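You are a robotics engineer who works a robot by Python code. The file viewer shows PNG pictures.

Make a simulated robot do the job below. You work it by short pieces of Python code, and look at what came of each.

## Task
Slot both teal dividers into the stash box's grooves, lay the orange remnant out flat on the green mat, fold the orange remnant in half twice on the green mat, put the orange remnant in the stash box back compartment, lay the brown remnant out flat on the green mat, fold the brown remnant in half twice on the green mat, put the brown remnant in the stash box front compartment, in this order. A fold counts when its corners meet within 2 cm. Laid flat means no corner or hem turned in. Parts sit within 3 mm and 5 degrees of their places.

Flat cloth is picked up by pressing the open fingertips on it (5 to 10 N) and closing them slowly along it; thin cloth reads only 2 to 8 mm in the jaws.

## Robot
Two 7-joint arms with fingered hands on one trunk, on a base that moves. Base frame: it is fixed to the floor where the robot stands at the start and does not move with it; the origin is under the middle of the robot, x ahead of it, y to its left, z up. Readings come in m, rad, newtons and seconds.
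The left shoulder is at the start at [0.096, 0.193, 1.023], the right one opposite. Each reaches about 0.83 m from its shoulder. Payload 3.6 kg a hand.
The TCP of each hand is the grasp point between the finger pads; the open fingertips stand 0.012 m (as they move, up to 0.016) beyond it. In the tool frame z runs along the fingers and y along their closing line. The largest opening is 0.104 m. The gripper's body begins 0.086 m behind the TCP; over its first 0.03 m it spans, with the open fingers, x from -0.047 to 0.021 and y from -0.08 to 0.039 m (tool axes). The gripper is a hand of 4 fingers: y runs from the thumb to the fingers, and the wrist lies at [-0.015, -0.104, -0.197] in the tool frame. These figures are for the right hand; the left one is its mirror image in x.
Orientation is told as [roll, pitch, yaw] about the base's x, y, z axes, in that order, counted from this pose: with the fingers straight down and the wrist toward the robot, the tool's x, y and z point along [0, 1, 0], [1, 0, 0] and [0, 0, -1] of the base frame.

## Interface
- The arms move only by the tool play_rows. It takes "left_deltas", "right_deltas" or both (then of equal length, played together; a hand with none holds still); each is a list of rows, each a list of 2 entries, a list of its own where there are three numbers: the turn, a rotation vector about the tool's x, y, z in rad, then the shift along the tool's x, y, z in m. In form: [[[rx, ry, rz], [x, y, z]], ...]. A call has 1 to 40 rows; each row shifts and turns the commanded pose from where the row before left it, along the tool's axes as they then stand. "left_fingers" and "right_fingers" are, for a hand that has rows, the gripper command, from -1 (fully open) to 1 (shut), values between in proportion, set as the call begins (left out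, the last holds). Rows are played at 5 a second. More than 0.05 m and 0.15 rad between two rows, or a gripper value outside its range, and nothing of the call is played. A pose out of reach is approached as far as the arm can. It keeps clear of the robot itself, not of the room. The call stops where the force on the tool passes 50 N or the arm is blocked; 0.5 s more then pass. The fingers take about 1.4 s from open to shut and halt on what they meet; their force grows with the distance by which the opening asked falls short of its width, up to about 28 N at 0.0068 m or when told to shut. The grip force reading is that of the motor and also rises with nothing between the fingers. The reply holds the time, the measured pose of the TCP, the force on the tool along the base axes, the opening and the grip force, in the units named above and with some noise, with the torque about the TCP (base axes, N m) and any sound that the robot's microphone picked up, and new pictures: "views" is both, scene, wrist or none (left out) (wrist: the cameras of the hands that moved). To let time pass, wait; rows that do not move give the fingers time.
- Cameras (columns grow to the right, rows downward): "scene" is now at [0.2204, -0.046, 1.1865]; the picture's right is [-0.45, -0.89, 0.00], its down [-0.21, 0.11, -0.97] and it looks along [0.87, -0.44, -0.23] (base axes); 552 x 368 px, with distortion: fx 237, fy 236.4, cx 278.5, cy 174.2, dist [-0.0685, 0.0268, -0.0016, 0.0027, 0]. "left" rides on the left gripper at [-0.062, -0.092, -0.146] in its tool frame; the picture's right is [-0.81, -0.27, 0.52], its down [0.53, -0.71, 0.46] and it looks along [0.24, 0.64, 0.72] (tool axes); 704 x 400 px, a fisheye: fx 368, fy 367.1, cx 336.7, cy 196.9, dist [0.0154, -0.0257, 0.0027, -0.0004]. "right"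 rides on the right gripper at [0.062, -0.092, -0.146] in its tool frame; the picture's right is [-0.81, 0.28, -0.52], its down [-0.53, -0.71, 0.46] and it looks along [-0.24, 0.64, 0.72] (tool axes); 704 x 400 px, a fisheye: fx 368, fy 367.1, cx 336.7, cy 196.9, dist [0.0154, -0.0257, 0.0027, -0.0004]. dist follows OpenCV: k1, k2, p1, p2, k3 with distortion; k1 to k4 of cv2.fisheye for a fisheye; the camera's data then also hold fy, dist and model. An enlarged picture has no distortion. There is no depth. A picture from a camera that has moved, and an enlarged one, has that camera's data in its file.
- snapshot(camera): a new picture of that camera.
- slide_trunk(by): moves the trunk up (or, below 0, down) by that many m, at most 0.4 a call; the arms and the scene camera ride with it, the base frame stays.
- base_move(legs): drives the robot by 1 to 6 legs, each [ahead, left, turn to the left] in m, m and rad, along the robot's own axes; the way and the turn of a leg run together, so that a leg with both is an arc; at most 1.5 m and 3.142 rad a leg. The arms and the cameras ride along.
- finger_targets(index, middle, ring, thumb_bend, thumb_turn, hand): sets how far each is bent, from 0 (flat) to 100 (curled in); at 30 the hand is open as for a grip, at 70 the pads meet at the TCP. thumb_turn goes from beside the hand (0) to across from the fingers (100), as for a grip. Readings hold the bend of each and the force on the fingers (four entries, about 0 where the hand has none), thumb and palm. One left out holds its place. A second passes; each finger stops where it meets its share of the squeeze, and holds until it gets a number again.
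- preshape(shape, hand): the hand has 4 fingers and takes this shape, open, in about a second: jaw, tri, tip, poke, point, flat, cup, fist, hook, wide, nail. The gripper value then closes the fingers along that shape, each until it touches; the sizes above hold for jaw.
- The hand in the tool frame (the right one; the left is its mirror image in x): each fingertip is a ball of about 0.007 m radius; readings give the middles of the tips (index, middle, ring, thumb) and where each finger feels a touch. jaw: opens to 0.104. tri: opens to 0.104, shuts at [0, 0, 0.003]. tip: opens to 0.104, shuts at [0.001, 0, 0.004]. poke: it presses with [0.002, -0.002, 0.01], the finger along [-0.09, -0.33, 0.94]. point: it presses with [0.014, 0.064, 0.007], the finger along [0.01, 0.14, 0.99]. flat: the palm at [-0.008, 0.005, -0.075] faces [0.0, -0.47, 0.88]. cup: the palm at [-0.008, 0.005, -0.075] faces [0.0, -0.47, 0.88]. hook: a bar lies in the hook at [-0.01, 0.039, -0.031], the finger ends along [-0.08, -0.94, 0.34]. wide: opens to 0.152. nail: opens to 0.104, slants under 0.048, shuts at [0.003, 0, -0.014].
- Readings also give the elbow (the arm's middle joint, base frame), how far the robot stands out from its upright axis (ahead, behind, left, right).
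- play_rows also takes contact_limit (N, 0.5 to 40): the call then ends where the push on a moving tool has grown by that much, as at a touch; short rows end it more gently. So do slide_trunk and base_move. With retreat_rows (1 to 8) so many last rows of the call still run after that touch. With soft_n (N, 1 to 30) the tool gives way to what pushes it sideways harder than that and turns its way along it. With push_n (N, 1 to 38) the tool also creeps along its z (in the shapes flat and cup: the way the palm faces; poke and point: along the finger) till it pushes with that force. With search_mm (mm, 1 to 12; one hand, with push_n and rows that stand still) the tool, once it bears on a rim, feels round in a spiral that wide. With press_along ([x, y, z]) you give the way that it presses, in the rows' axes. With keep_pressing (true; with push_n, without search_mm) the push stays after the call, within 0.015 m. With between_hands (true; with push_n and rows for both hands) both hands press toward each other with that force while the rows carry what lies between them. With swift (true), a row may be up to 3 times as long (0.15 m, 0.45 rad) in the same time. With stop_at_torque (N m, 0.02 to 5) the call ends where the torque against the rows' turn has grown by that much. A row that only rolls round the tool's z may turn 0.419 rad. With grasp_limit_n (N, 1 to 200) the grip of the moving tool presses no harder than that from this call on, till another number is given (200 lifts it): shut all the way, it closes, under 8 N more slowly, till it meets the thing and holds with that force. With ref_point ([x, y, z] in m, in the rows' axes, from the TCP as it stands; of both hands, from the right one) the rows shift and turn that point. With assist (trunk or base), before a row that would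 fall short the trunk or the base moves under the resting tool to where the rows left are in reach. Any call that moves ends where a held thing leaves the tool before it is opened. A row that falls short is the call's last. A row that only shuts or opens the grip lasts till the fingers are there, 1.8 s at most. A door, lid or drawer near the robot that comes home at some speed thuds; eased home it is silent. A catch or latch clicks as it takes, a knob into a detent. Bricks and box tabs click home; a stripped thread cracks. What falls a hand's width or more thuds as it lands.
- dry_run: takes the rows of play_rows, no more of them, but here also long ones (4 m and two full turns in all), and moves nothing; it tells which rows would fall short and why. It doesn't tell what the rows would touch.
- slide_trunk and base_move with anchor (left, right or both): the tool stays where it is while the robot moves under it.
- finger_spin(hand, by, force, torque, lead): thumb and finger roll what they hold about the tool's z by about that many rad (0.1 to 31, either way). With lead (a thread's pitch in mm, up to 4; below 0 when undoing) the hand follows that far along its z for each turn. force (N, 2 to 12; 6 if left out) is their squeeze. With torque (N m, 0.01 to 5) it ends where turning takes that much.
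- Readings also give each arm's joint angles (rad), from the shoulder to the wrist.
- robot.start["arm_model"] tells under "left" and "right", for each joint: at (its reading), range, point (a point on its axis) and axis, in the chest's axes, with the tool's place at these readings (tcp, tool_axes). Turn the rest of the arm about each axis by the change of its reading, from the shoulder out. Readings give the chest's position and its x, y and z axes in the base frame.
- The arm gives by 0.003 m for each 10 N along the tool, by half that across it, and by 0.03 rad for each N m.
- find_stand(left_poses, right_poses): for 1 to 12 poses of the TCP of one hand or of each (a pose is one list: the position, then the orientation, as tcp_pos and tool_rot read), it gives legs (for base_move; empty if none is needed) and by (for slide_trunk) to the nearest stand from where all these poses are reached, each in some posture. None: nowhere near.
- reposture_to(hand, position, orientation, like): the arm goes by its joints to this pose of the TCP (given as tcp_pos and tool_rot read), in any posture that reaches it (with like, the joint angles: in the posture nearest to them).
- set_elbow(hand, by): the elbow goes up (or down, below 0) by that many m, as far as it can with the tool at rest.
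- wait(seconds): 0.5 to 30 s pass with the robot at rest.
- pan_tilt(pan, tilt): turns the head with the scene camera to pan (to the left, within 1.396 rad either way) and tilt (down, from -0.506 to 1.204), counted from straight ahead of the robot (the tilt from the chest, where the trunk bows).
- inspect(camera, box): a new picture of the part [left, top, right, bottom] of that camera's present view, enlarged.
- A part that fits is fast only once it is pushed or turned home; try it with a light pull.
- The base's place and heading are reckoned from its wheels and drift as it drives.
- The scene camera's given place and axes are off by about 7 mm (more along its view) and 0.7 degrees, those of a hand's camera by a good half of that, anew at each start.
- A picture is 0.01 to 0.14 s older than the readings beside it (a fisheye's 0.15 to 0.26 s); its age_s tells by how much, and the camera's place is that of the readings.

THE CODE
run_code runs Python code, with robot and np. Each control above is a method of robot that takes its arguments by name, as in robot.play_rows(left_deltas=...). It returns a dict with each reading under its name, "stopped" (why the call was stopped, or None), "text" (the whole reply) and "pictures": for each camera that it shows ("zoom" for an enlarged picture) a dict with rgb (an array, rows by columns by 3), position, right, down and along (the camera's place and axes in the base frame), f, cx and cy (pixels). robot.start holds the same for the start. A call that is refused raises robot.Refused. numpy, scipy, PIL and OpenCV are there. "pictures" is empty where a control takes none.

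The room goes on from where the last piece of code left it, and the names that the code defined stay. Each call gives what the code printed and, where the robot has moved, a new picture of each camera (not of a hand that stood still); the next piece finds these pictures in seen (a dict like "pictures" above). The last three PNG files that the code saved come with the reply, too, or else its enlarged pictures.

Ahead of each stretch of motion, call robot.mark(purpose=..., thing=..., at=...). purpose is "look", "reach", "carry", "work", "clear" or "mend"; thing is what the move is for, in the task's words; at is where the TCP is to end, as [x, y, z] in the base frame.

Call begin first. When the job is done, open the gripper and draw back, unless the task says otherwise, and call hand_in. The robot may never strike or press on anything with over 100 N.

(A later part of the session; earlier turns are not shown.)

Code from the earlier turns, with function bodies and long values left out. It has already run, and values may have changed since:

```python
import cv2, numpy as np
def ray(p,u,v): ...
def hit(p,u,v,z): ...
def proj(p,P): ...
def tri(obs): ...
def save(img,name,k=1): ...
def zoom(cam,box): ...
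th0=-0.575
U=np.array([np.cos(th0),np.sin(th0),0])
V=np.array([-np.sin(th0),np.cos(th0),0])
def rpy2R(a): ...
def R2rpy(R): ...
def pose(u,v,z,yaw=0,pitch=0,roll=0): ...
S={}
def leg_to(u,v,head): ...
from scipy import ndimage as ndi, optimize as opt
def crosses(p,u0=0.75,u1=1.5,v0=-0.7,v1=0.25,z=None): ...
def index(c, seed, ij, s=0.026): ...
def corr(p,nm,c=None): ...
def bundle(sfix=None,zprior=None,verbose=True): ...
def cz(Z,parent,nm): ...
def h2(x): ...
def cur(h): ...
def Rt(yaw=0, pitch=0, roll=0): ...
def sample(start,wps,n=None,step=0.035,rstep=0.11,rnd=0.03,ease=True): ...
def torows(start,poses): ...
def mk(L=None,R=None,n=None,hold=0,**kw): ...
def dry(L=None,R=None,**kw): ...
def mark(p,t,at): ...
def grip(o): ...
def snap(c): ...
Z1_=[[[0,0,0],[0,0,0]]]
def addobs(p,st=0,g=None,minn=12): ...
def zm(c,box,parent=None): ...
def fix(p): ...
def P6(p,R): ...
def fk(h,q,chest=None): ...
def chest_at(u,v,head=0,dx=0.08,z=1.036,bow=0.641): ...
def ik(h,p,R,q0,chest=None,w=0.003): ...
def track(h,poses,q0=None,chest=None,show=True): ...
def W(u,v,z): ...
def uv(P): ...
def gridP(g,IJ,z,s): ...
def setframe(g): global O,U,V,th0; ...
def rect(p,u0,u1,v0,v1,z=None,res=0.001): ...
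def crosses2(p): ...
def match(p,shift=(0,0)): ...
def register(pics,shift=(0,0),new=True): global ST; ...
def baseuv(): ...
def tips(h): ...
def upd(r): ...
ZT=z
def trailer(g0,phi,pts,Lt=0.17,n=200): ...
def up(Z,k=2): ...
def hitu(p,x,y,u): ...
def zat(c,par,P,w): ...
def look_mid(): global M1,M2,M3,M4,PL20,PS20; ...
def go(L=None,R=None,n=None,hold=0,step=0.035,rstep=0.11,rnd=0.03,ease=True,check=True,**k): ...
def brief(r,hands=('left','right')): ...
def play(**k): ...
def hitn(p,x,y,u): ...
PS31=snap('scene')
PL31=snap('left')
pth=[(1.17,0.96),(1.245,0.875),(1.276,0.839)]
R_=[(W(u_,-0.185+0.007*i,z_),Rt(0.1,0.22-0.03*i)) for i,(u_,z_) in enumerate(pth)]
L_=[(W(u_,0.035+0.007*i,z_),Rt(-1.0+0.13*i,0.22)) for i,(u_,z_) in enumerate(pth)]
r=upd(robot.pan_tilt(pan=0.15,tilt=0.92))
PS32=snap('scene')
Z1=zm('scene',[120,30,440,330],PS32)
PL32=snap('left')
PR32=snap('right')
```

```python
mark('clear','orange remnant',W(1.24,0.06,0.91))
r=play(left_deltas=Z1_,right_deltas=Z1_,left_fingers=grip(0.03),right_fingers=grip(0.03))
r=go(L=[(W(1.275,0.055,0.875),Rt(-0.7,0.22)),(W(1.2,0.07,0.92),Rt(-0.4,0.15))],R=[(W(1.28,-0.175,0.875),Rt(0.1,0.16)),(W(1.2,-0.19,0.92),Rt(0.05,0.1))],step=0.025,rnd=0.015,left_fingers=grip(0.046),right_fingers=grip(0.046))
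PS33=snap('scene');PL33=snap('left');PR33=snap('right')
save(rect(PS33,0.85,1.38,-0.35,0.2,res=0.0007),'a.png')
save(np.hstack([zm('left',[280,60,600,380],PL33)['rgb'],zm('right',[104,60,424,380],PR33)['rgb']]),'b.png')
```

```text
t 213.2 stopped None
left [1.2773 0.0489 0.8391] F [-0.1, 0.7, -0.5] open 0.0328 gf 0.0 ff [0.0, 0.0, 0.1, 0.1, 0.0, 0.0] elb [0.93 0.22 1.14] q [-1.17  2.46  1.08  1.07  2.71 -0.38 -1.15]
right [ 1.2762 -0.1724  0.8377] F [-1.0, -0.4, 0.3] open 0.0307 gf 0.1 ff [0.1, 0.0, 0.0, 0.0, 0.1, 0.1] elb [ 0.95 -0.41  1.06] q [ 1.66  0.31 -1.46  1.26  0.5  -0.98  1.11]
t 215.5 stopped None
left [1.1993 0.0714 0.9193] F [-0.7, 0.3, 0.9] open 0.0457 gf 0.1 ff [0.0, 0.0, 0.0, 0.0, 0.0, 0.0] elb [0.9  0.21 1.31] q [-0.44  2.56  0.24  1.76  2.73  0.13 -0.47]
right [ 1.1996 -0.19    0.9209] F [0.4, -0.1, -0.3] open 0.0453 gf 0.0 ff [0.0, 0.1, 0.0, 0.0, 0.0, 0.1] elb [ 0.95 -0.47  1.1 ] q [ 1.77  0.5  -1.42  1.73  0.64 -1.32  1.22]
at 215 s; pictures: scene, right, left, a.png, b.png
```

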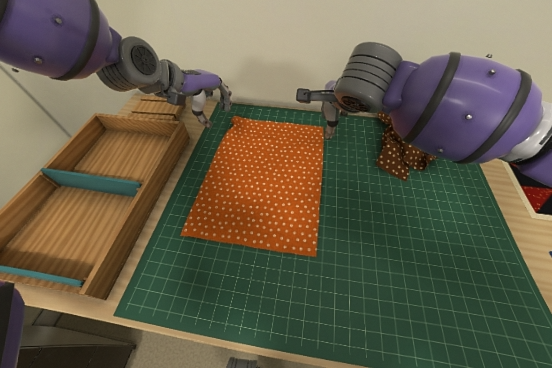

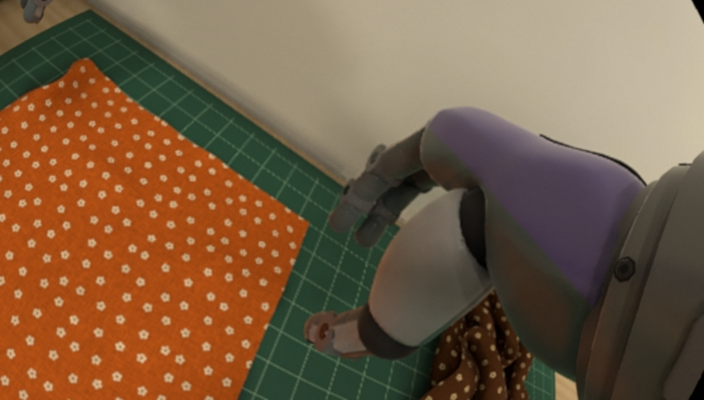

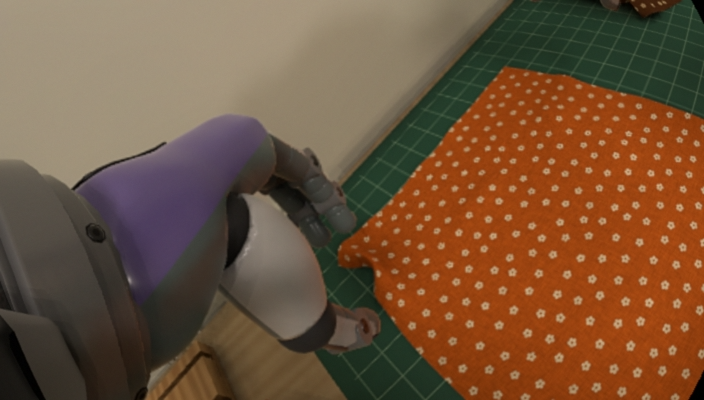

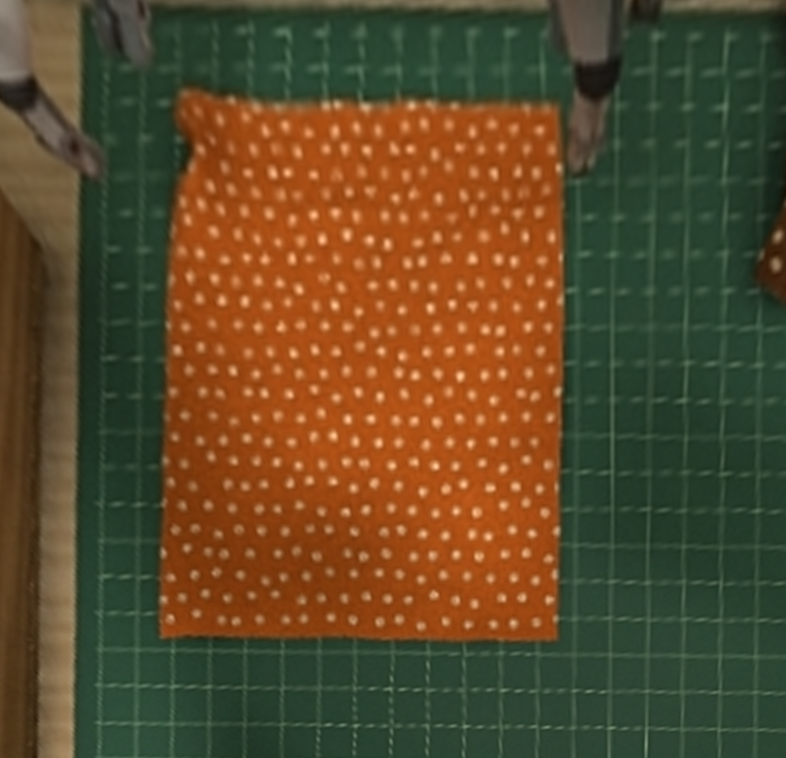

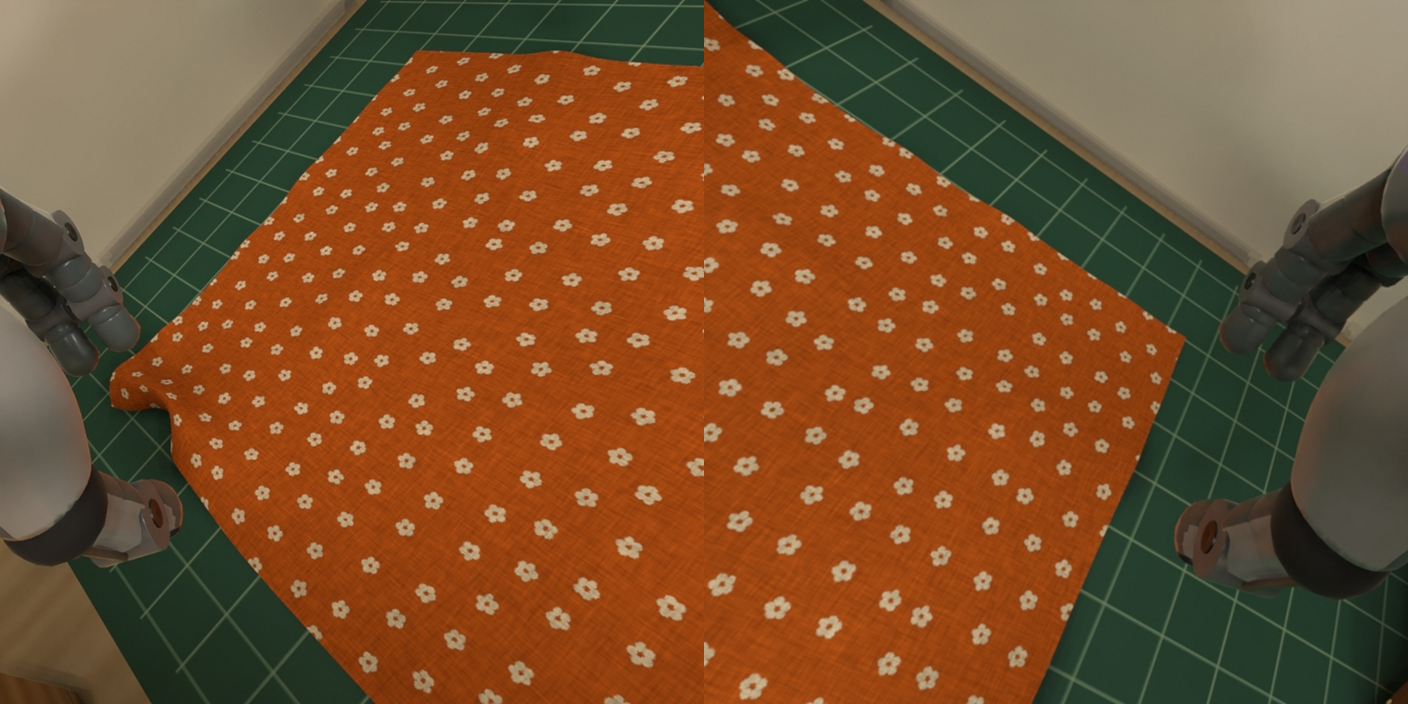

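```python
Z1=zm('left',[315,205,415,305],PL33);Z2=zm('right',[40,30,130,120],PR33);Z3=zm('scene',[205,100,265,145],PS33)
save(np.hstack([Z1['rgb'],Z2['rgb']]),'a.png');save(up(Z3),'b.png')
```

```text
at 215 s; pictures: a.png, b.png
```

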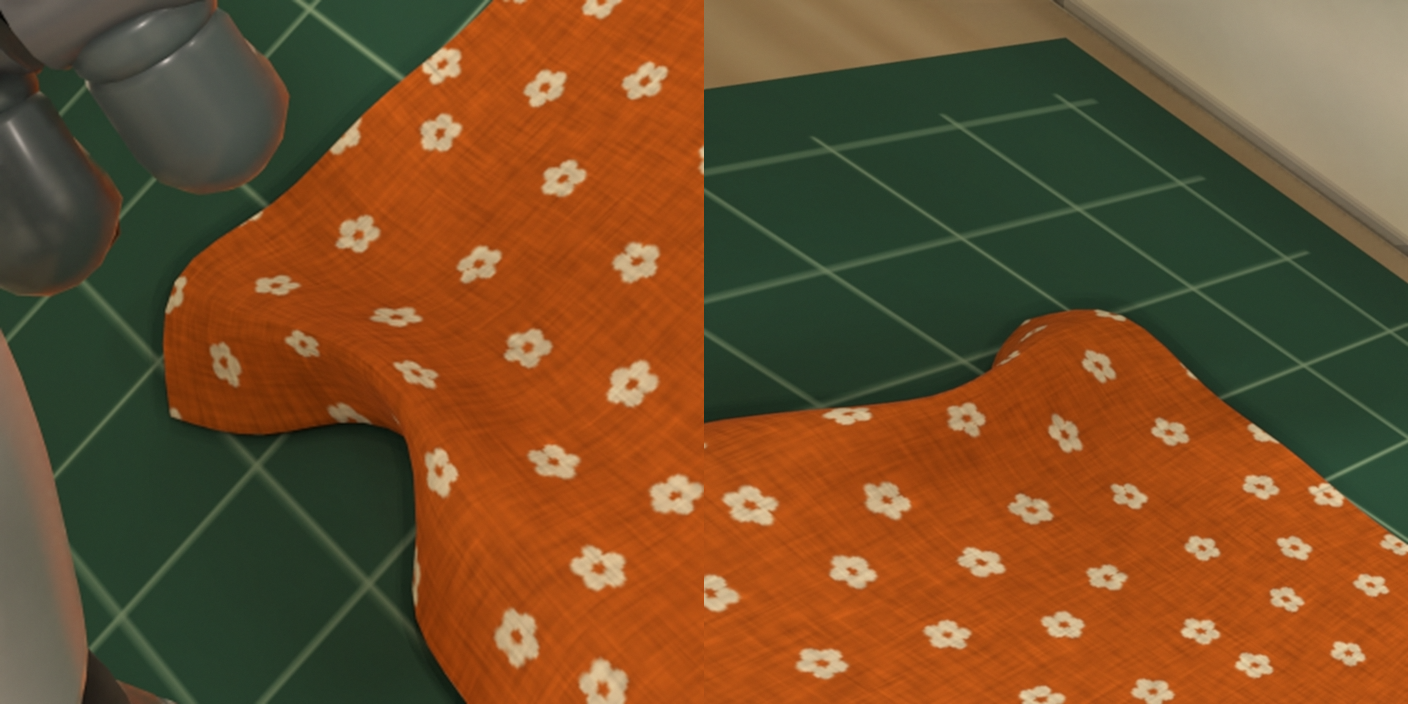

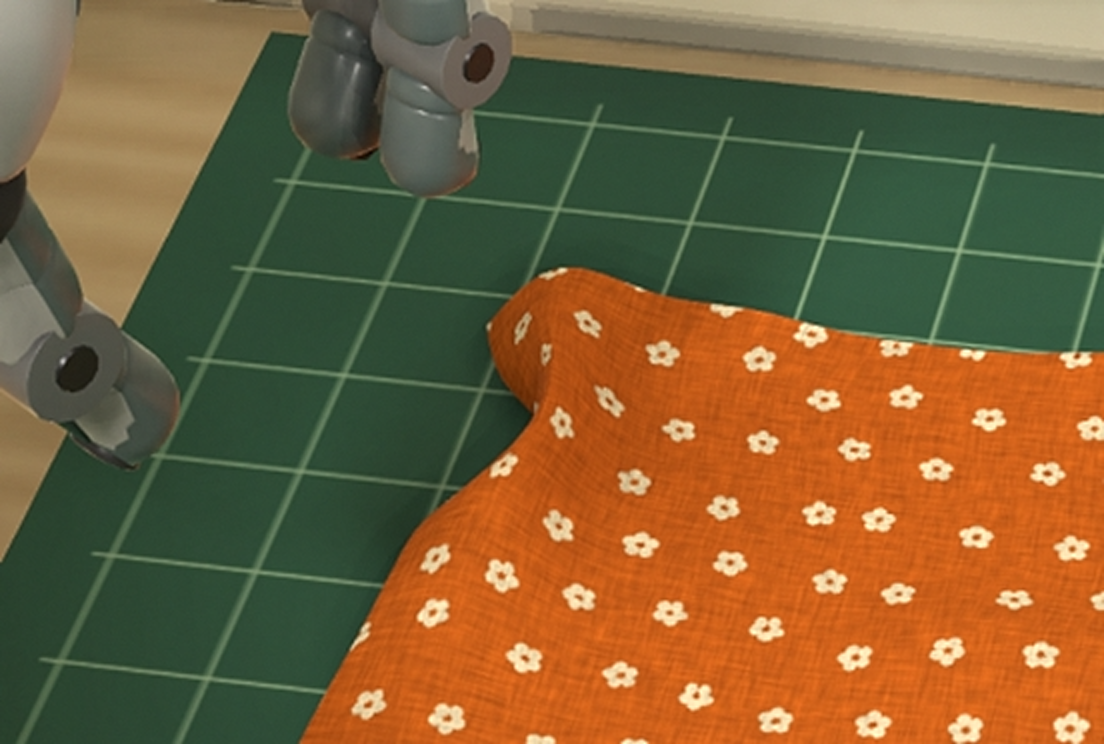

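```python
for n,a,b in [('tip',(489,328),(170,416)),('f1',(588,323),(277,286)),('f2',(522,327),(226,363)),('f3',(545,353),(302,343)),('f4',(562,423),(415,373)),('f5',(503,465),(441,471)),('f6',(663,353),(357,234))]:
    X,e=tri([(Z3,h2(a[0]),h2(a[1])),(Z1,*b)]);print(n,uv(X),e)
addobs=None
px,IJ=match(PS33)
for yw in (-0.3,0.2,0.6):
    print(yw);dry(L=[(W(1.255,0.03,0.87),Rt(yw,0.05)),(W(1.262,0.035,0.835),Rt(yw,0.05)),(W(1.315,0.095,0.835),Rt(yw,0.05))])
dry(L=[(W(1.287,0.055,0.835),Rt(0,0.0)),(W(1.12,0.06,0.99),Rt(0)),(W(0.95,0.06,0.84),Rt(0))],R=[(W(1.287,-0.165,0.835),Rt(0,0.0)),(W(1.12,-0.165,0.99),Rt(0)),(W(0.95,-0.165,0.84),Rt(0))])
```

```text
tip [1.3048 0.0805 0.8123] [0.0006, 0.0006]
f1 [1.2943 0.0575 0.8247] [0.0007, 0.0007]
f2 [1.2929 0.0694 0.8236] [0.0007, 0.0007]
f3 [1.2793 0.0606 0.8302] [0.0007, 0.0007]
f4 [1.2641 0.054  0.8283] [0.0007, 0.0007]
f5 [1.2498 0.0604 0.8305] [0.0008, 0.0008]
f6 [1.2965 0.0452 0.8177] [0.0007, 0.0007]
scene 724 333 seen minus expected mm [ 1.7908 -0.0731] [-0.  0.] [22. 28.]
-0.3
left hand would fall short: row 1, 2, 3, 4 (row 1: joint 2, 5 at its end (1 is at the shoulder); short by 0.011 m and 0.017 rad; another posture of the arm reaches the last pose; with assist the robot looks for a place from which the rows are in reach)
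left fingertips at the last pose, as now bent (base frame): [[1.166, -0.661, 0.834], [1.179, -0.651, 0.834], [1.167, -0.61, 0.89], [1.134, -0.61, 0.831]]
0.2
left hand would fall short: row 1, 2, 3, 4, 5, 6, 7 (row 1: joint 2, 5 at its end (1 is at the shoulder); short by 0.006 m and 0.035 rad; another posture of the arm reaches the last pose; with assist the robot looks for a place from which the rows are in reach)
left fingertips at the last pose, as now bent (base frame): [[1.177, -0.653, 0.834], [1.184, -0.637, 0.834], [1.154, -0.607, 0.89], [1.125, -0.623, 0.831]]
0.6
left hand would fall short: row 1, 2, 3, 4, 5, 6, 7, 8, 9, 10, 11, 13, 15 (row 1: joint 2, 5 at its end (1 is at the shoulder); short by 0.004 m and 0.035 rad; another posture of the arm reaches the last pose; with assist the robot looks for a place from which the rows are in reach)
left fingertips at the last pose, as now bent (base frame): [[1.183, -0.642, 0.834], [1.184, -0.625, 0.834], [1.143, -0.609, 0.89], [1.123, -0.635, 0.831]]
left hand would fall short: row 1, 2, 3, 4, 5, 6 (row 1: joint 2, 5 at its end (1 is at the shoulder); short by 0.009 m and 0.035 rad; the last pose is in reach with the trunk moved by 0.05 m; with assist the robot looks for a place from which the rows are in reach)
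left fingertips at the last pose, as now bent (base frame): [[0.847, -0.489, 0.838], [0.857, -0.476, 0.838], [0.835, -0.441, 0.896], [0.801, -0.449, 0.838]]
right fingertips at the last pose, as now bent (base frame): [[0.737, -0.662, 0.836], [0.727, -0.678, 0.836], [0.687, -0.671, 0.896], [0.681, -0.637, 0.837]]
at 215 s; pictures: scene
```

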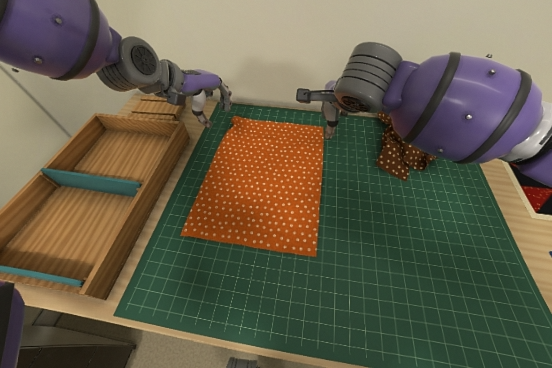

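```python
mark('reach','orange remnant',W(1.262,0.035,0.836))
r=go(L=[(W(1.18,0.07,0.975),Rt(-0.45,0.15))],n=5)
tg=(W(1.21,0.02,0.97),Rt(0.3,0.05))
qn,e,el=ik('left',*tg,np.array([1.8,0.5,-1.3,1.6,0.7,-1.35,1.1]));print(qn,e,el)
r=upd(robot.reposture_to(hand='left',position=[float(x) for x in tg[0]],orientation=[float(x) for x in R2rpy(tg[1])],like=[float(x) for x in qn]));brief(r)
for yw in (0.3,0.6):
    print(yw);dry(L=[(W(1.255,0.03,0.87),Rt(yw,0.05)),(W(1.262,0.035,0.835),Rt(yw,0.05)),(W(1.315,0.095,0.835),Rt(yw,0.05))])
dry(L=[(W(1.287,0.055,0.835),Rt(0,0.0)),(W(1.12,0.06,0.99),Rt(0)),(W(0.95,0.06,0.84),Rt(0))],R=[(W(1.287,-0.165,0.835),Rt(0,0.0)),(W(1.12,-0.165,0.99),Rt(0)),(W(0.95,-0.165,0.84),Rt(0))])
```

```text
t 217.0 stopped None
left [1.1806 0.0694 0.9758] F [-0.4, 1.0, 1.0] open 0.0457 gf 0.1 ff [0.0, 0.1, 0.0, 0.0, 0.0, 0.0] elb [0.87 0.22 1.35] q [-0.25  2.53  0.19  1.85  2.7   0.02 -0.45]
[ 1.7857  0.7215 -1.2589  1.7672  0.7324 -1.5329  1.2597] 2.189869904952146e-05 [0.9196 0.2257 1.1185]
t 221.2 stopped None
left [1.2095 0.0197 0.9701] F [-0.1, -1.3, 0.8] open 0.0458 gf 0.0 ff [0.1, 0.0, 0.0, 0.0, 0.0, 0.0] elb [0.92 0.22 1.11] q [ 1.75  0.71 -1.21  1.76  0.7  -1.55  1.24]
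right [ 1.2009 -0.1889  0.9213] F [0.3, 0.2, 0.5] open 0.0453 gf 0.0 ff [0.1, 0.0, 0.0, 0.1, 0.0, 0.0] elb [ 0.94 -0.47  1.1 ] q [ 1.76  0.5  -1.42  1.73  0.64 -1.32  1.22]
0.3
every row is in reach
left fingertips at the last pose, as now bent (base frame): [[1.18, -0.649, 0.833], [1.185, -0.633, 0.833], [1.152, -0.606, 0.889], [1.125, -0.624, 0.83]]
0.6
every row is in reach
left fingertips at the last pose, as now bent (base frame): [[1.184, -0.641, 0.833], [1.184, -0.624, 0.833], [1.144, -0.608, 0.889], [1.124, -0.633, 0.83]]
left hand would fall short: row 20, 21, 22 (row 20: joint 4 at its end (1 is at the shoulder); short by 0.016 m and 0.0 rad; the last pose is in reach with the trunk moved by 0.05 m; with assist the robot looks for a place from which the rows are in reach)
left fingertips at the last pose, as now bent (base frame): [[0.848, -0.488, 0.837], [0.858, -0.475, 0.837], [0.836, -0.44, 0.895], [0.802, -0.448, 0.837]]
right fingertips at the last pose, as now bent (base frame): [[0.735, -0.663, 0.836], [0.725, -0.678, 0.836], [0.686, -0.672, 0.896], [0.679, -0.637, 0.837]]
at 221 s; pictures: scene, left
```

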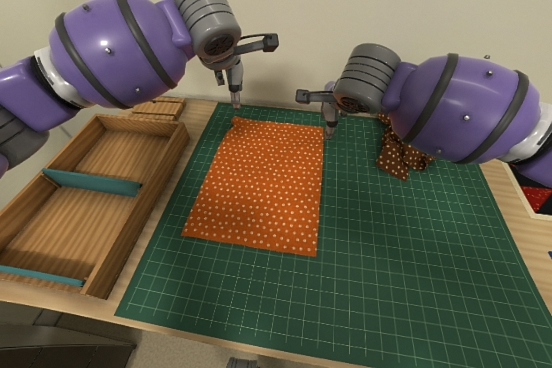

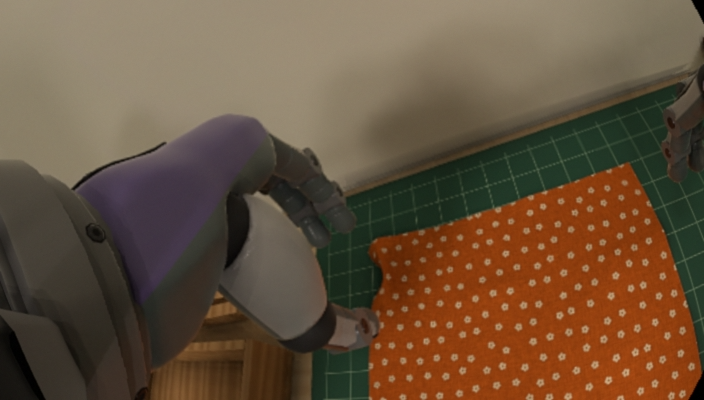

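```python
RS=Rt(0.39,0.01)
mark('work','orange remnant',W(1.322,0.084,0.835))
r=go(L=[(W(1.215,0.04,0.87),RS),(W(1.222,0.043,0.8345),RS)],left_fingers=grip(0.006),rnd=0.01)
r=go(L=[(W(1.322,0.084,0.8345),RS),(W(1.322,0.08,0.88),Rt(0.3,0.01))],step=0.014,rnd=0.006)
PS34=snap('scene');PL34=snap('left');PR34=snap('right')
Z2=zat('right',PR34,W(1.28,0.06,0.82),90);Z3=zm('scene',[205,100,265,145],PS34)
save(Z2['rgb'],'a.png');save(up(Z3),'b.png')
```

```text
t 222.8 stopped None
left [1.2221 0.0428 0.8317] F [0.5, -0.1, 0.1] open 0.0058 gf 0.0 ff [0.0, 0.0, 0.1, 0.1, 0.1, 0.0] elb [0.9  0.21 1.05] q [ 1.54  0.66 -1.28  1.55  0.54 -1.32  1.33]
t 226.2 stopped None
left [1.3215 0.0817 0.882 ] F [-0.9, 0.7, 1.2] open 0.0046 gf 0.0 ff [0.0, 0.0, 0.1, 0.1, 0.0, 0.0] elb [0.95 0.17 1.09] q [ 1.71  0.5  -1.21  1.01  0.73 -1.11  0.88]
at 226 s; pictures: scene, left, a.png, b.png
```

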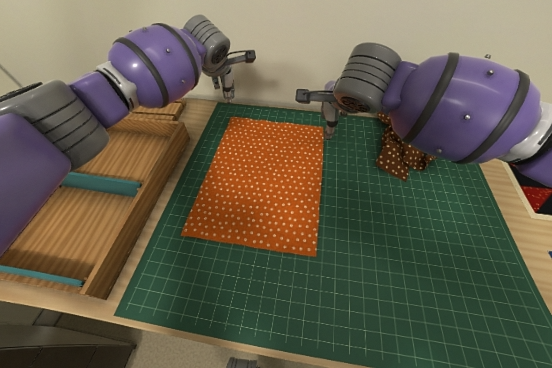

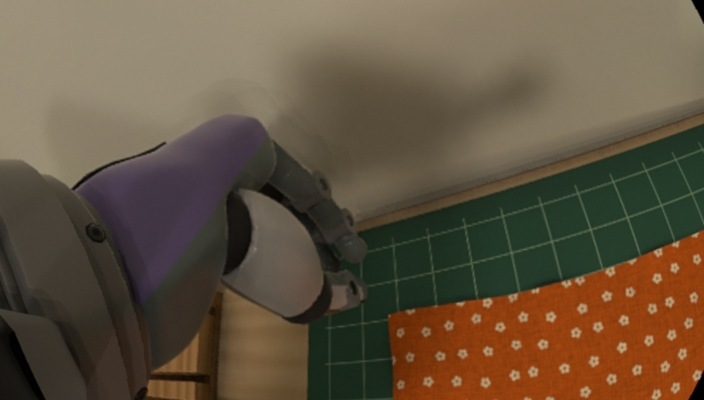

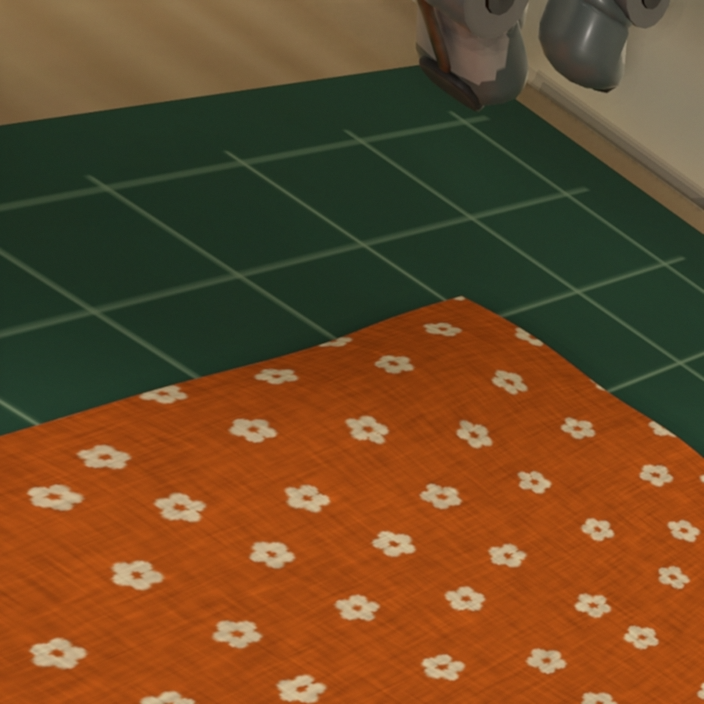

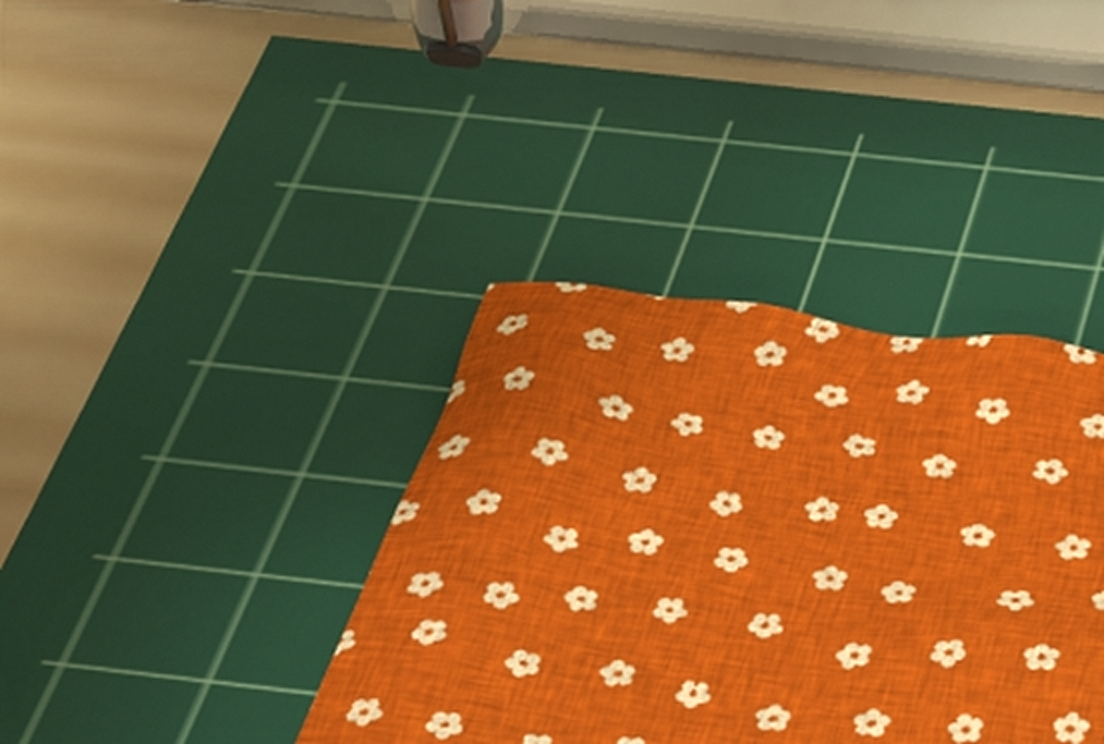

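```python
mark('reach','orange remnant',W(1.287,0.055,0.833))
r=upd(robot.base_move(legs=[leg_to(0.565,-0.07,th0-0.01)]));brief(r);print(baseuv())
PS35=snap('scene');PL35=snap('left');PR35=snap('right')
register([PS35,PR35]);print(baseuv())
def cmask(im,kind='orange'):
    im=im.astype(np.float32);r_,g_,b_=im[...,0],im[...,1],im[...,2]
    m=(r_>1.7*g_)&(r_>2.6*b_)&(r_>60) if kind=='orange' else (r_>1.25*g_)&(r_>1.6*b_)&(r_<140)&(r_>20)
    m=ndi.binary_fill_holes(ndi.binary_closing(m,iterations=4));l,n=ndi.label(m)
    return l==np.argmax(np.bincount(l.ravel())[1:])+1
def topview(p,u0,u1,v0,v1,z=None,res=0.0006,name='a.png',grid=True):
    z=ZT+0.002 if z is None else z
    Pc=[W(a,b,z) for a in(u0,u1) for b in(v0,v1)];q=proj(p,Pc);H_,W_=p['rgb'].shape[:2]
    bx=[max(0,q[:,0].min()),max(0,q[:,1].min()),min(W_,q[:,0].max()),min(H_,q[:,1].max())]
    Z=zm(p['nm'],bx,p);im=rect(Z,u0,u1,v0,v1,z,res);o=im.copy()
    if grid:
        for a in np.arange(np.ceil(u0/0.05)*0.05,u1,0.05):
            y=int(round((u1-a)/res));cv2.line(o,(0,y),(14,y),(255,255,255),1);cv2.putText(o,'%.2f'%a,(16,y+4),0,0.45,(255,255,255),1)
        for b in np.arange(np.ceil(v0/0.05)*0.05,v1,0.05):
            x=int(round((v1-b)/res));cv2.line(o,(x,0),(x,14),(255,255,255),1);cv2.putText(o,'%.2f'%b,(x-18,28),0,0.45,(255,255,255),1)
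    save(o,name);return im
def corners(im,u1,v1,res=0.0006,kind='orange'):
    ys,xs=np.nonzero(cmask(im,kind));P=np.stack([u1-ys*res,v1-xs*res],1)
    return {n:P[np.argmax(P@np.array(d))] for n,d in dict(FL=(1,1),FR=(1,-1),NL=(-1,1),NR=(-1,-1)).items()}
im=topview(fix(PS35),0.88,1.37,-0.26,0.14);CO=corners(im,1.37,0.14);print(CO)
```

```text
t 227.9 stopped None
left [1.2821 0.1592 0.8818] F [0.4, 0.7, 0.3] open 0.0046 gf 0.0 ff [0.1, 0.0, 0.0, 0.0, 0.0, 0.0] elb [0.91 0.24 1.09] q [ 1.71  0.5  -1.21  1.    0.73 -1.11  0.88]
right [ 1.1595 -0.1117  0.9215] F [0.2, 0.5, 0.7] open 0.0453 gf 0.0 ff [0.1, 0.0, 0.0, 0.0, 0.1, 0.0] elb [ 0.91 -0.39  1.1 ] q [ 1.76  0.5  -1.42  1.73  0.64 -1.32  1.22]
[ 0.5606 -0.0719 -0.0088]
scene 690 292 seen minus expected mm [1.5692 1.1629] [3. 0.] [22. 28.]
right 103 44 seen minus expected mm [0.0289 1.534 ] [-0. -0.] [ 8. 27.]
g [ 1.3562  0.1297 -0.0051] rms 0.46016994794836436
[ 0.56   -0.0719 -0.0117]
{'FL': array([1.3064, 0.0776]), 'FR': array([ 1.301 , -0.1894]), 'NL': array([0.9332, 0.0854]), 'NR': array([ 0.9314, -0.1888])}
at 228 s; pictures: scene, right, left, a.png
```

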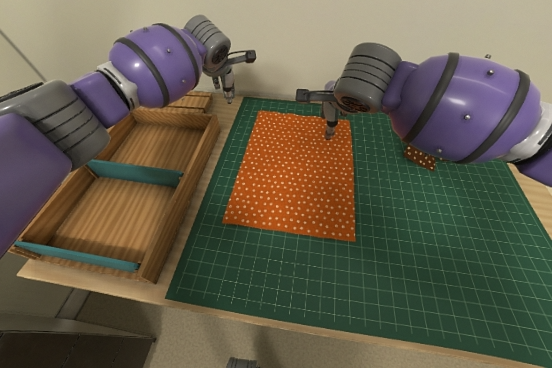

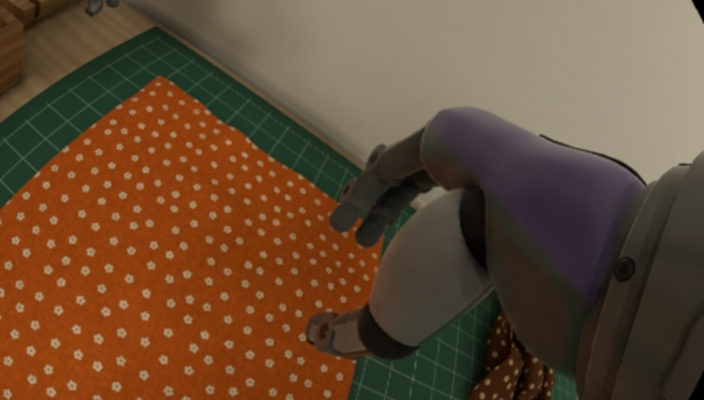

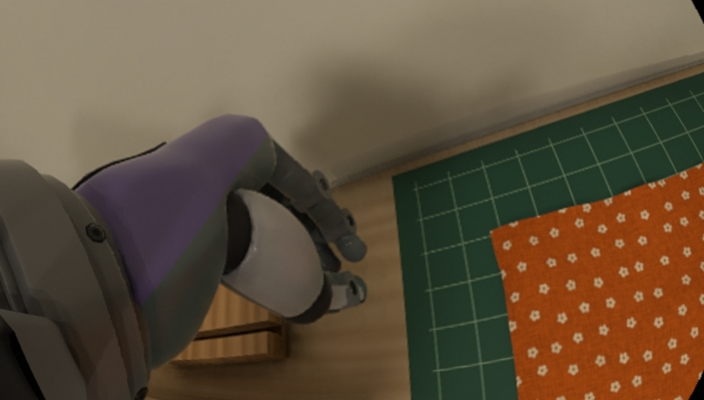

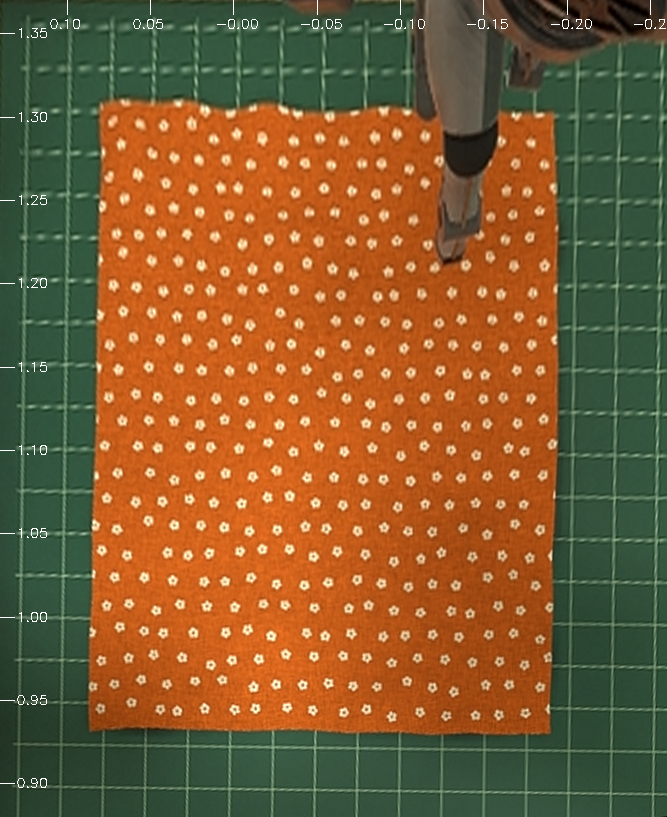

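```python
print(brief(S) if False else '')
print({k:S[k] for k in S if k not in('text','pictures')})
p=snap('scene')
save(p['rgb'],'sc.png',2)
```

```text
{'stopped': None, 't': 227.9, 'left_tcp_pos': [1.1611, -0.5609, 0.8818], 'left_tool_rot': [-0.003, -0.005, -0.268], 'left_force': [0.4, 0.7, 0.3], 'left_moment': [0.01, 0.0, -0.01], 'left_opening': 0.0046, 'left_gripper_force': 0.0, 'left_shape': 'tri', 'left_bend': [67.0, 68.0, 95.0, 68.0, 100.0], 'left_finger forces': [0.1, 0.0, 0.0, 0.0, 0.0, 0.0], 'left_fingertips': [[-0.0082, 0.0102, 0.0042], [0.0093, 0.0099, 0.0034], [0.0248, -0.0067, -0.0551], [0.0001, -0.0107, 0.0034]], 'left_joint angles': [1.709, 0.499, -1.211, 1.005, 0.731, -1.114, 0.88], 'left_elbow': [0.8907, -0.2855, 1.0915], 'right_tcp_pos': [0.9115, -0.7226, 0.9215], 'right_tool_rot': [0.003, -0.099, -0.521], 'right_force': [0.2, 0.5, 0.7], 'right_moment': [0.01, -0.04, -0.01], 'right_opening': 0.0453, 'right_gripper_force': 0.0, 'right_shape': 'tri', 'right_bend': [52.0, 52.0, 95.0, 53.0, 100.0], 'right_finger forces': [0.1, 0.0, 0.0, 0.0, 0.1, 0.0], 'right_fingertips': [[0.009, 0.0297, 0.0035], [-0.009, 0.03, 0.0038], [-0.0249, -0.0066, -0.0564], [0.0003, -0.0307, 0.0025]], 'right_joint angles': [1.765, 0.503, -1.421, 1.73, 0.637, -1.323, 1.22], 'right_elbow': [0.5472, -0.8196, 1.1015], 'trunk travel left (down, up)': [-0.41, 0.127], 'robot x, y, heading': [0.4292, -0.3653, -0.58], 'stands out': [0.766, 0.26, 0.392, 0.382], 'chest position': [0.4727, -0.3921, 1.1855], 'chest axes': [[0.7428, -0.4855, -0.461], [0.547, 0.8372, -0.0004], [0.3861, -0.2518, 0.8874]], 'head pan, tilt': [0.15, 0.918], "left joints allow a turn about the tool's z of": [0.873, -0.698], 'left_mean force': [-0.97, -1.11, 0.21], 'right_mean force': [0.38, 0.69, 0.02], 'heard': 'thud',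 'stopped in row 16 (left hand)': 'the held thing left the tool; the commanded pose is now the measured one', 'stopped in row 5 (left hand)': "the force on the tool changed by as much as was asked; the commanded pose now lies on the row's line, as far along as the tool got", 'stopped in row 8 (left hand)': 'the held thing left the tool; the commanded pose is now the measured one', 'stopped in row 4 (left hand)': "the force on the tool changed by as much as was asked; the commanded pose now lies on the row's line, as far along as the tool got", 'stopped in row 14 (left hand)': 'the held thing left the tool; the commanded pose is now the measured one', 'stopped in row 7 (left hand)': "the force on the tool changed by as much as was asked; the commanded pose now lies on the row's line, as far along as the tool got", 'stopped in row 10 (left hand)': "the force on the tool changed by as much as was asked; the commanded pose now lies on the row's line, as far along as the tool got", 'stopped in row 11 (left hand)': "the force on the tool changed by as much as was asked; the commanded pose now lies on the row's line, as far along as the tool got", 'right hand out of reach, approached as far as the arm can': 'row 10 (row 10: joint 2 at its end (1 is at the shoulder); short by 0.009 m and 0.0 rad)', "right joints allow a turn about the tool's z of": [2.094, -2.269]}
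at 228 s; pictures: sc.png
```

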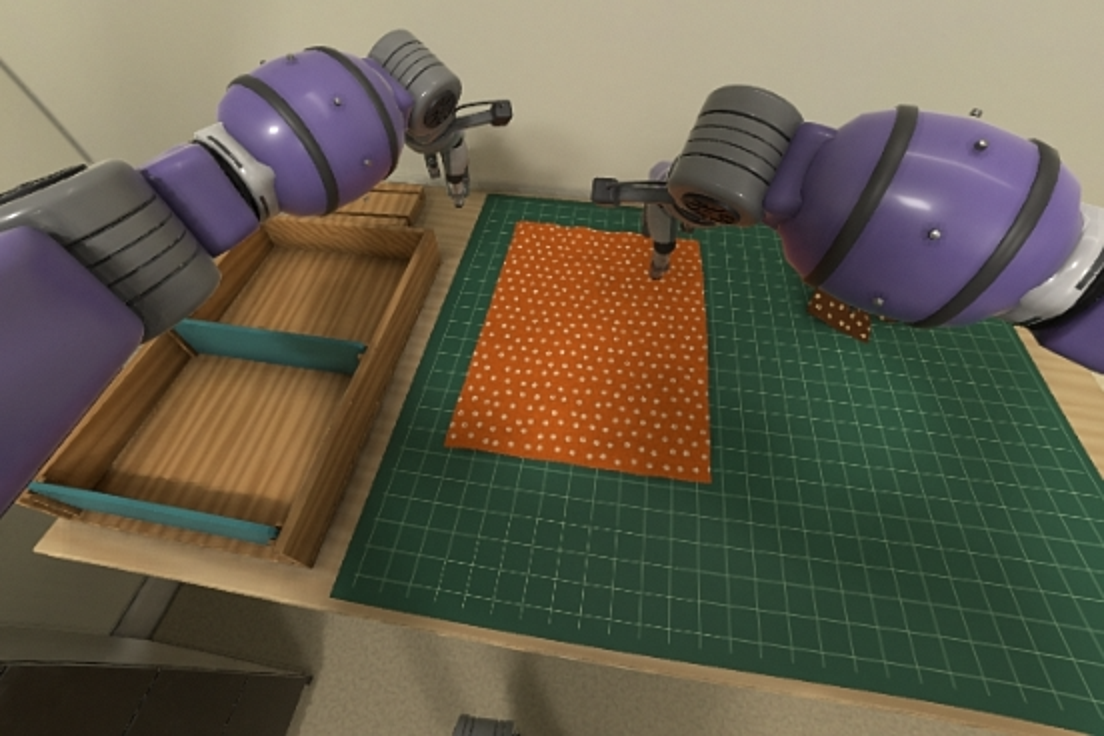

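```python
im=topview(p,0.88,1.38,-0.26,0.15,res=0.0006,name='a.png')
print(corners(im,1.38,0.15))
```

```text
{'FL': array([1.3062, 0.0774]), 'FR': array([ 1.3008, -0.1896]), 'NL': array([0.9324, 0.0852]), 'NR': array([ 0.9312, -0.1884])}
at 228 s; pictures: a.png
```

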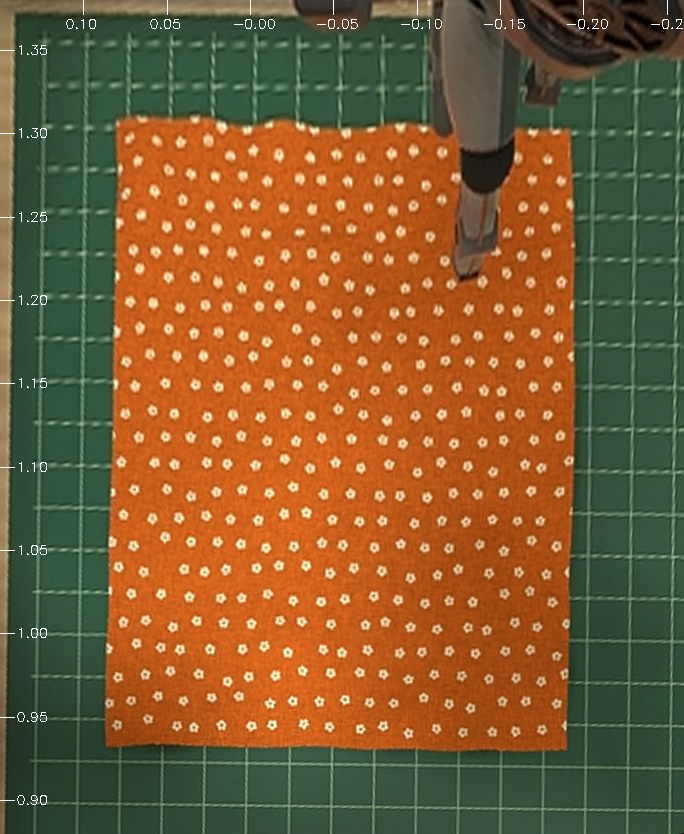

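```python
Rd=Rt(0,0.0)
pL=W(1.286,0.053,0.826);pR=W(1.281,-0.165,0.826)
dz=np.array([0,0,1.])
dry(L=[(pL+0.03*dz,Rd),(pL,Rd),(W(1.12,0.057,0.97),Rd),(W(0.965,0.06,0.84),Rd),(W(0.96,0.06,0.92),Rd)],
    R=[(pR+0.03*dz,Rd),(pR,Rd),(W(1.12,-0.165,0.97),Rd),(W(0.965,-0.164,0.84),Rd),(W(0.96,-0.164,0.92),Rd)])
```

```text
left hand would fall short: row 25 (row 25: joint 4 at its end (1 is at the shoulder); short by 0.017 m and 0.0 rad; the last pose is in reach with the trunk moved by 0.05 m; with assist the robot looks for a place from which the rows are in reach)
left fingertips at the last pose, as now bent (base frame): [[0.84, -0.482, 0.916], [0.849, -0.468, 0.916], [0.843, -0.445, 0.975], [0.827, -0.464, 0.917]]
right fingertips at the last pose, as now bent (base frame): [[0.747, -0.666, 0.916], [0.737, -0.682, 0.916], [0.697, -0.675, 0.976], [0.69, -0.641, 0.917]]
at 228 s; pictures: scene
```

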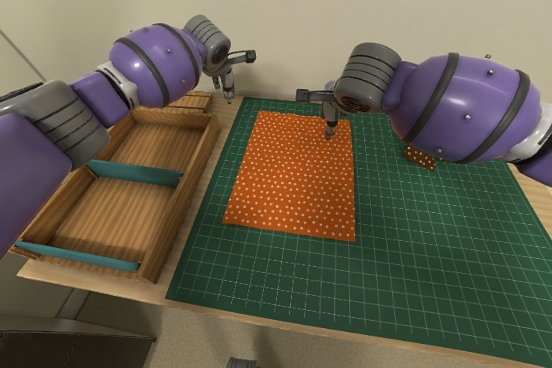

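```python
mark('reach','orange remnant far corners',pL)
r=go(L=[(pL+0.045*dz+0.03*V,Rd),(pL+0.018*dz,Rd)],R=[(pR+0.06*dz-0.03*U,Rd),(pR+0.018*dz,Rd)],left_fingers=grip(0.046),right_fingers=grip(0.046),hold=1)
tips('left');tips('right')
pl=snap('left');pr=snap('right')
Zl=zat('left',pl,pL,200);Zr=zat('right',pr,pR,200)
save(np.hstack([Zl['rgb'],Zr['rgb']]),'a.png')
```

```text
t 229.6 stopped None
left [1.2849 0.0519 0.8435] F [0.0, 0.7, -0.5] open 0.0439 gf 0.1 ff [0.1, 0.1, 0.0, 0.0, 0.0, 0.0] elb [0.92 0.18 1.07] q [ 1.66  0.31 -1.22  0.87  0.77 -0.96  0.66]
right [ 1.2806 -0.1648  0.8445] F [0.1, 0.1, 0.5] open 0.0453 gf 0.1 ff [0.1, 0.0, 0.0, 0.0, 0.0, 0.0] elb [ 0.92 -0.31  1.08] q [ 1.73  0.23 -1.36  0.84  0.83 -0.94  0.74]
tips uv [[1.3149, 0.0434, 0.8391], [1.315, 0.0607, 0.8395], [1.2783, 0.0766, 0.8987], [1.2525, 0.0519, 0.8394]]
tips uv [[1.3103, -0.1559, 0.841], [1.3106, -0.1739, 0.8407], [1.2739, -0.1897, 0.9009], [1.2499, -0.1644, 0.842]]
at 230 s; pictures: scene, right, left, a.png
```

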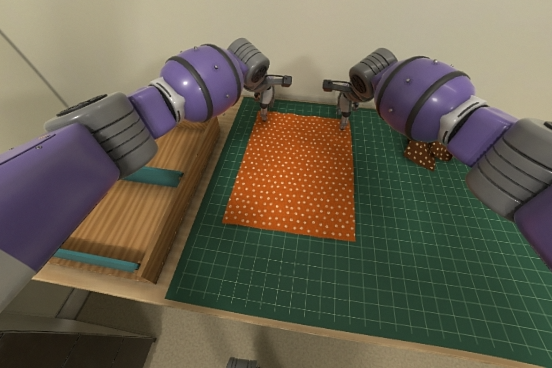

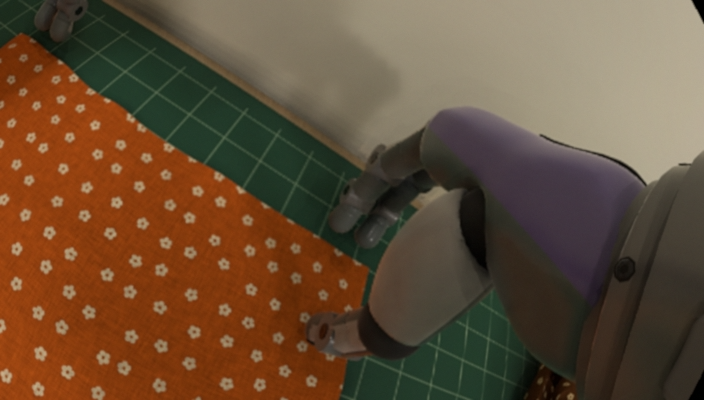

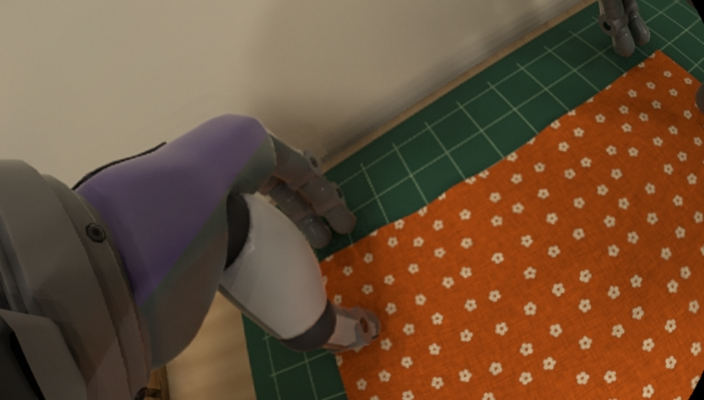

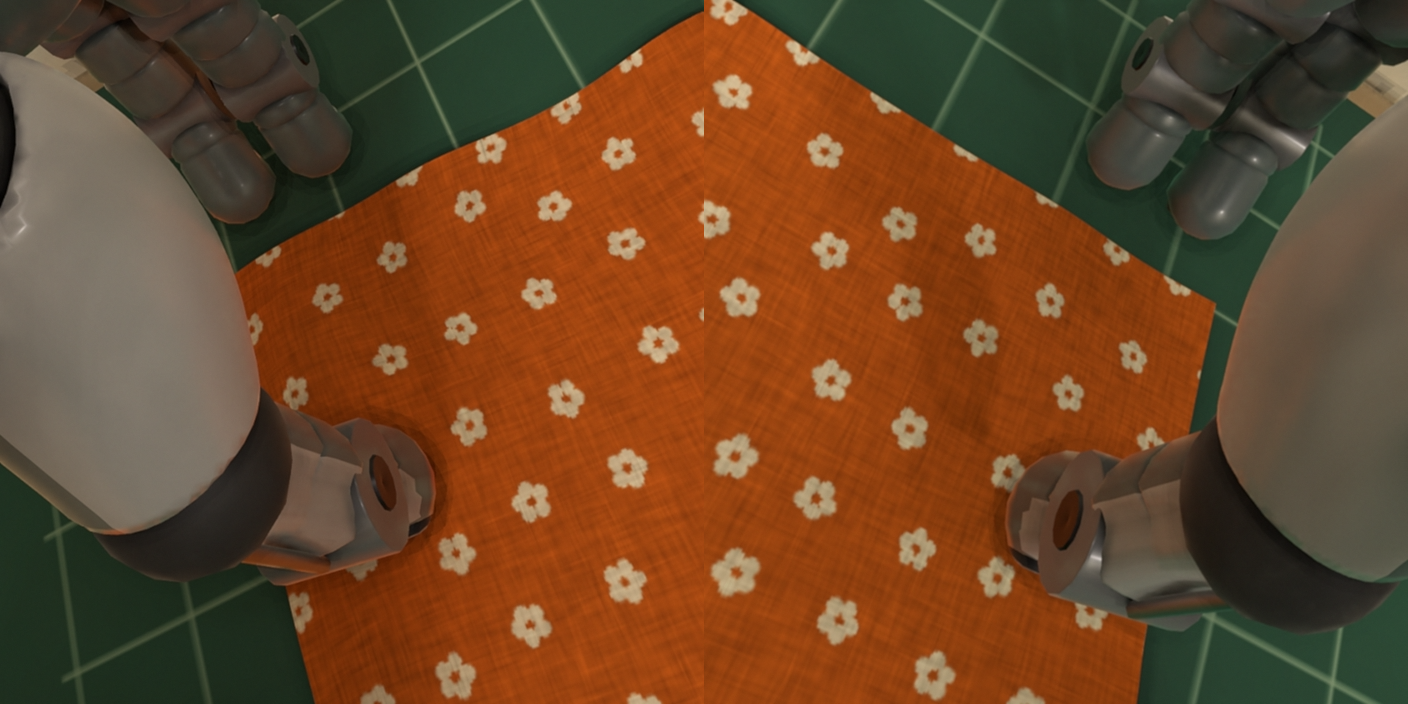

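```python
zc=ZT+0.002
print([uv(hit(Zl,x,y,zc)).round(4) for x,y in[(240,270),(340,213),(430,160),(290,590)]])
print([uv(hit(Zr,x-704,y,zc)).round(4) for x,y in[(1215,303),(1060,205),(900,112),(1147,625)]])
```

```text
[array([1.31  , 0.0719, 0.8216]), array([1.3093, 0.0483, 0.8216]), array([1.3091, 0.028 , 0.8216]), array([1.2509, 0.0795, 0.8216])]
[array([ 1.3034, -0.1939,  0.8216]), array([ 1.3043, -0.158 ,  0.8216]), array([ 1.3036, -0.1243,  0.8216]), array([ 1.2446, -0.1959,  0.8216])]
at 230 s; pictures: none, as the robot has not moved
```

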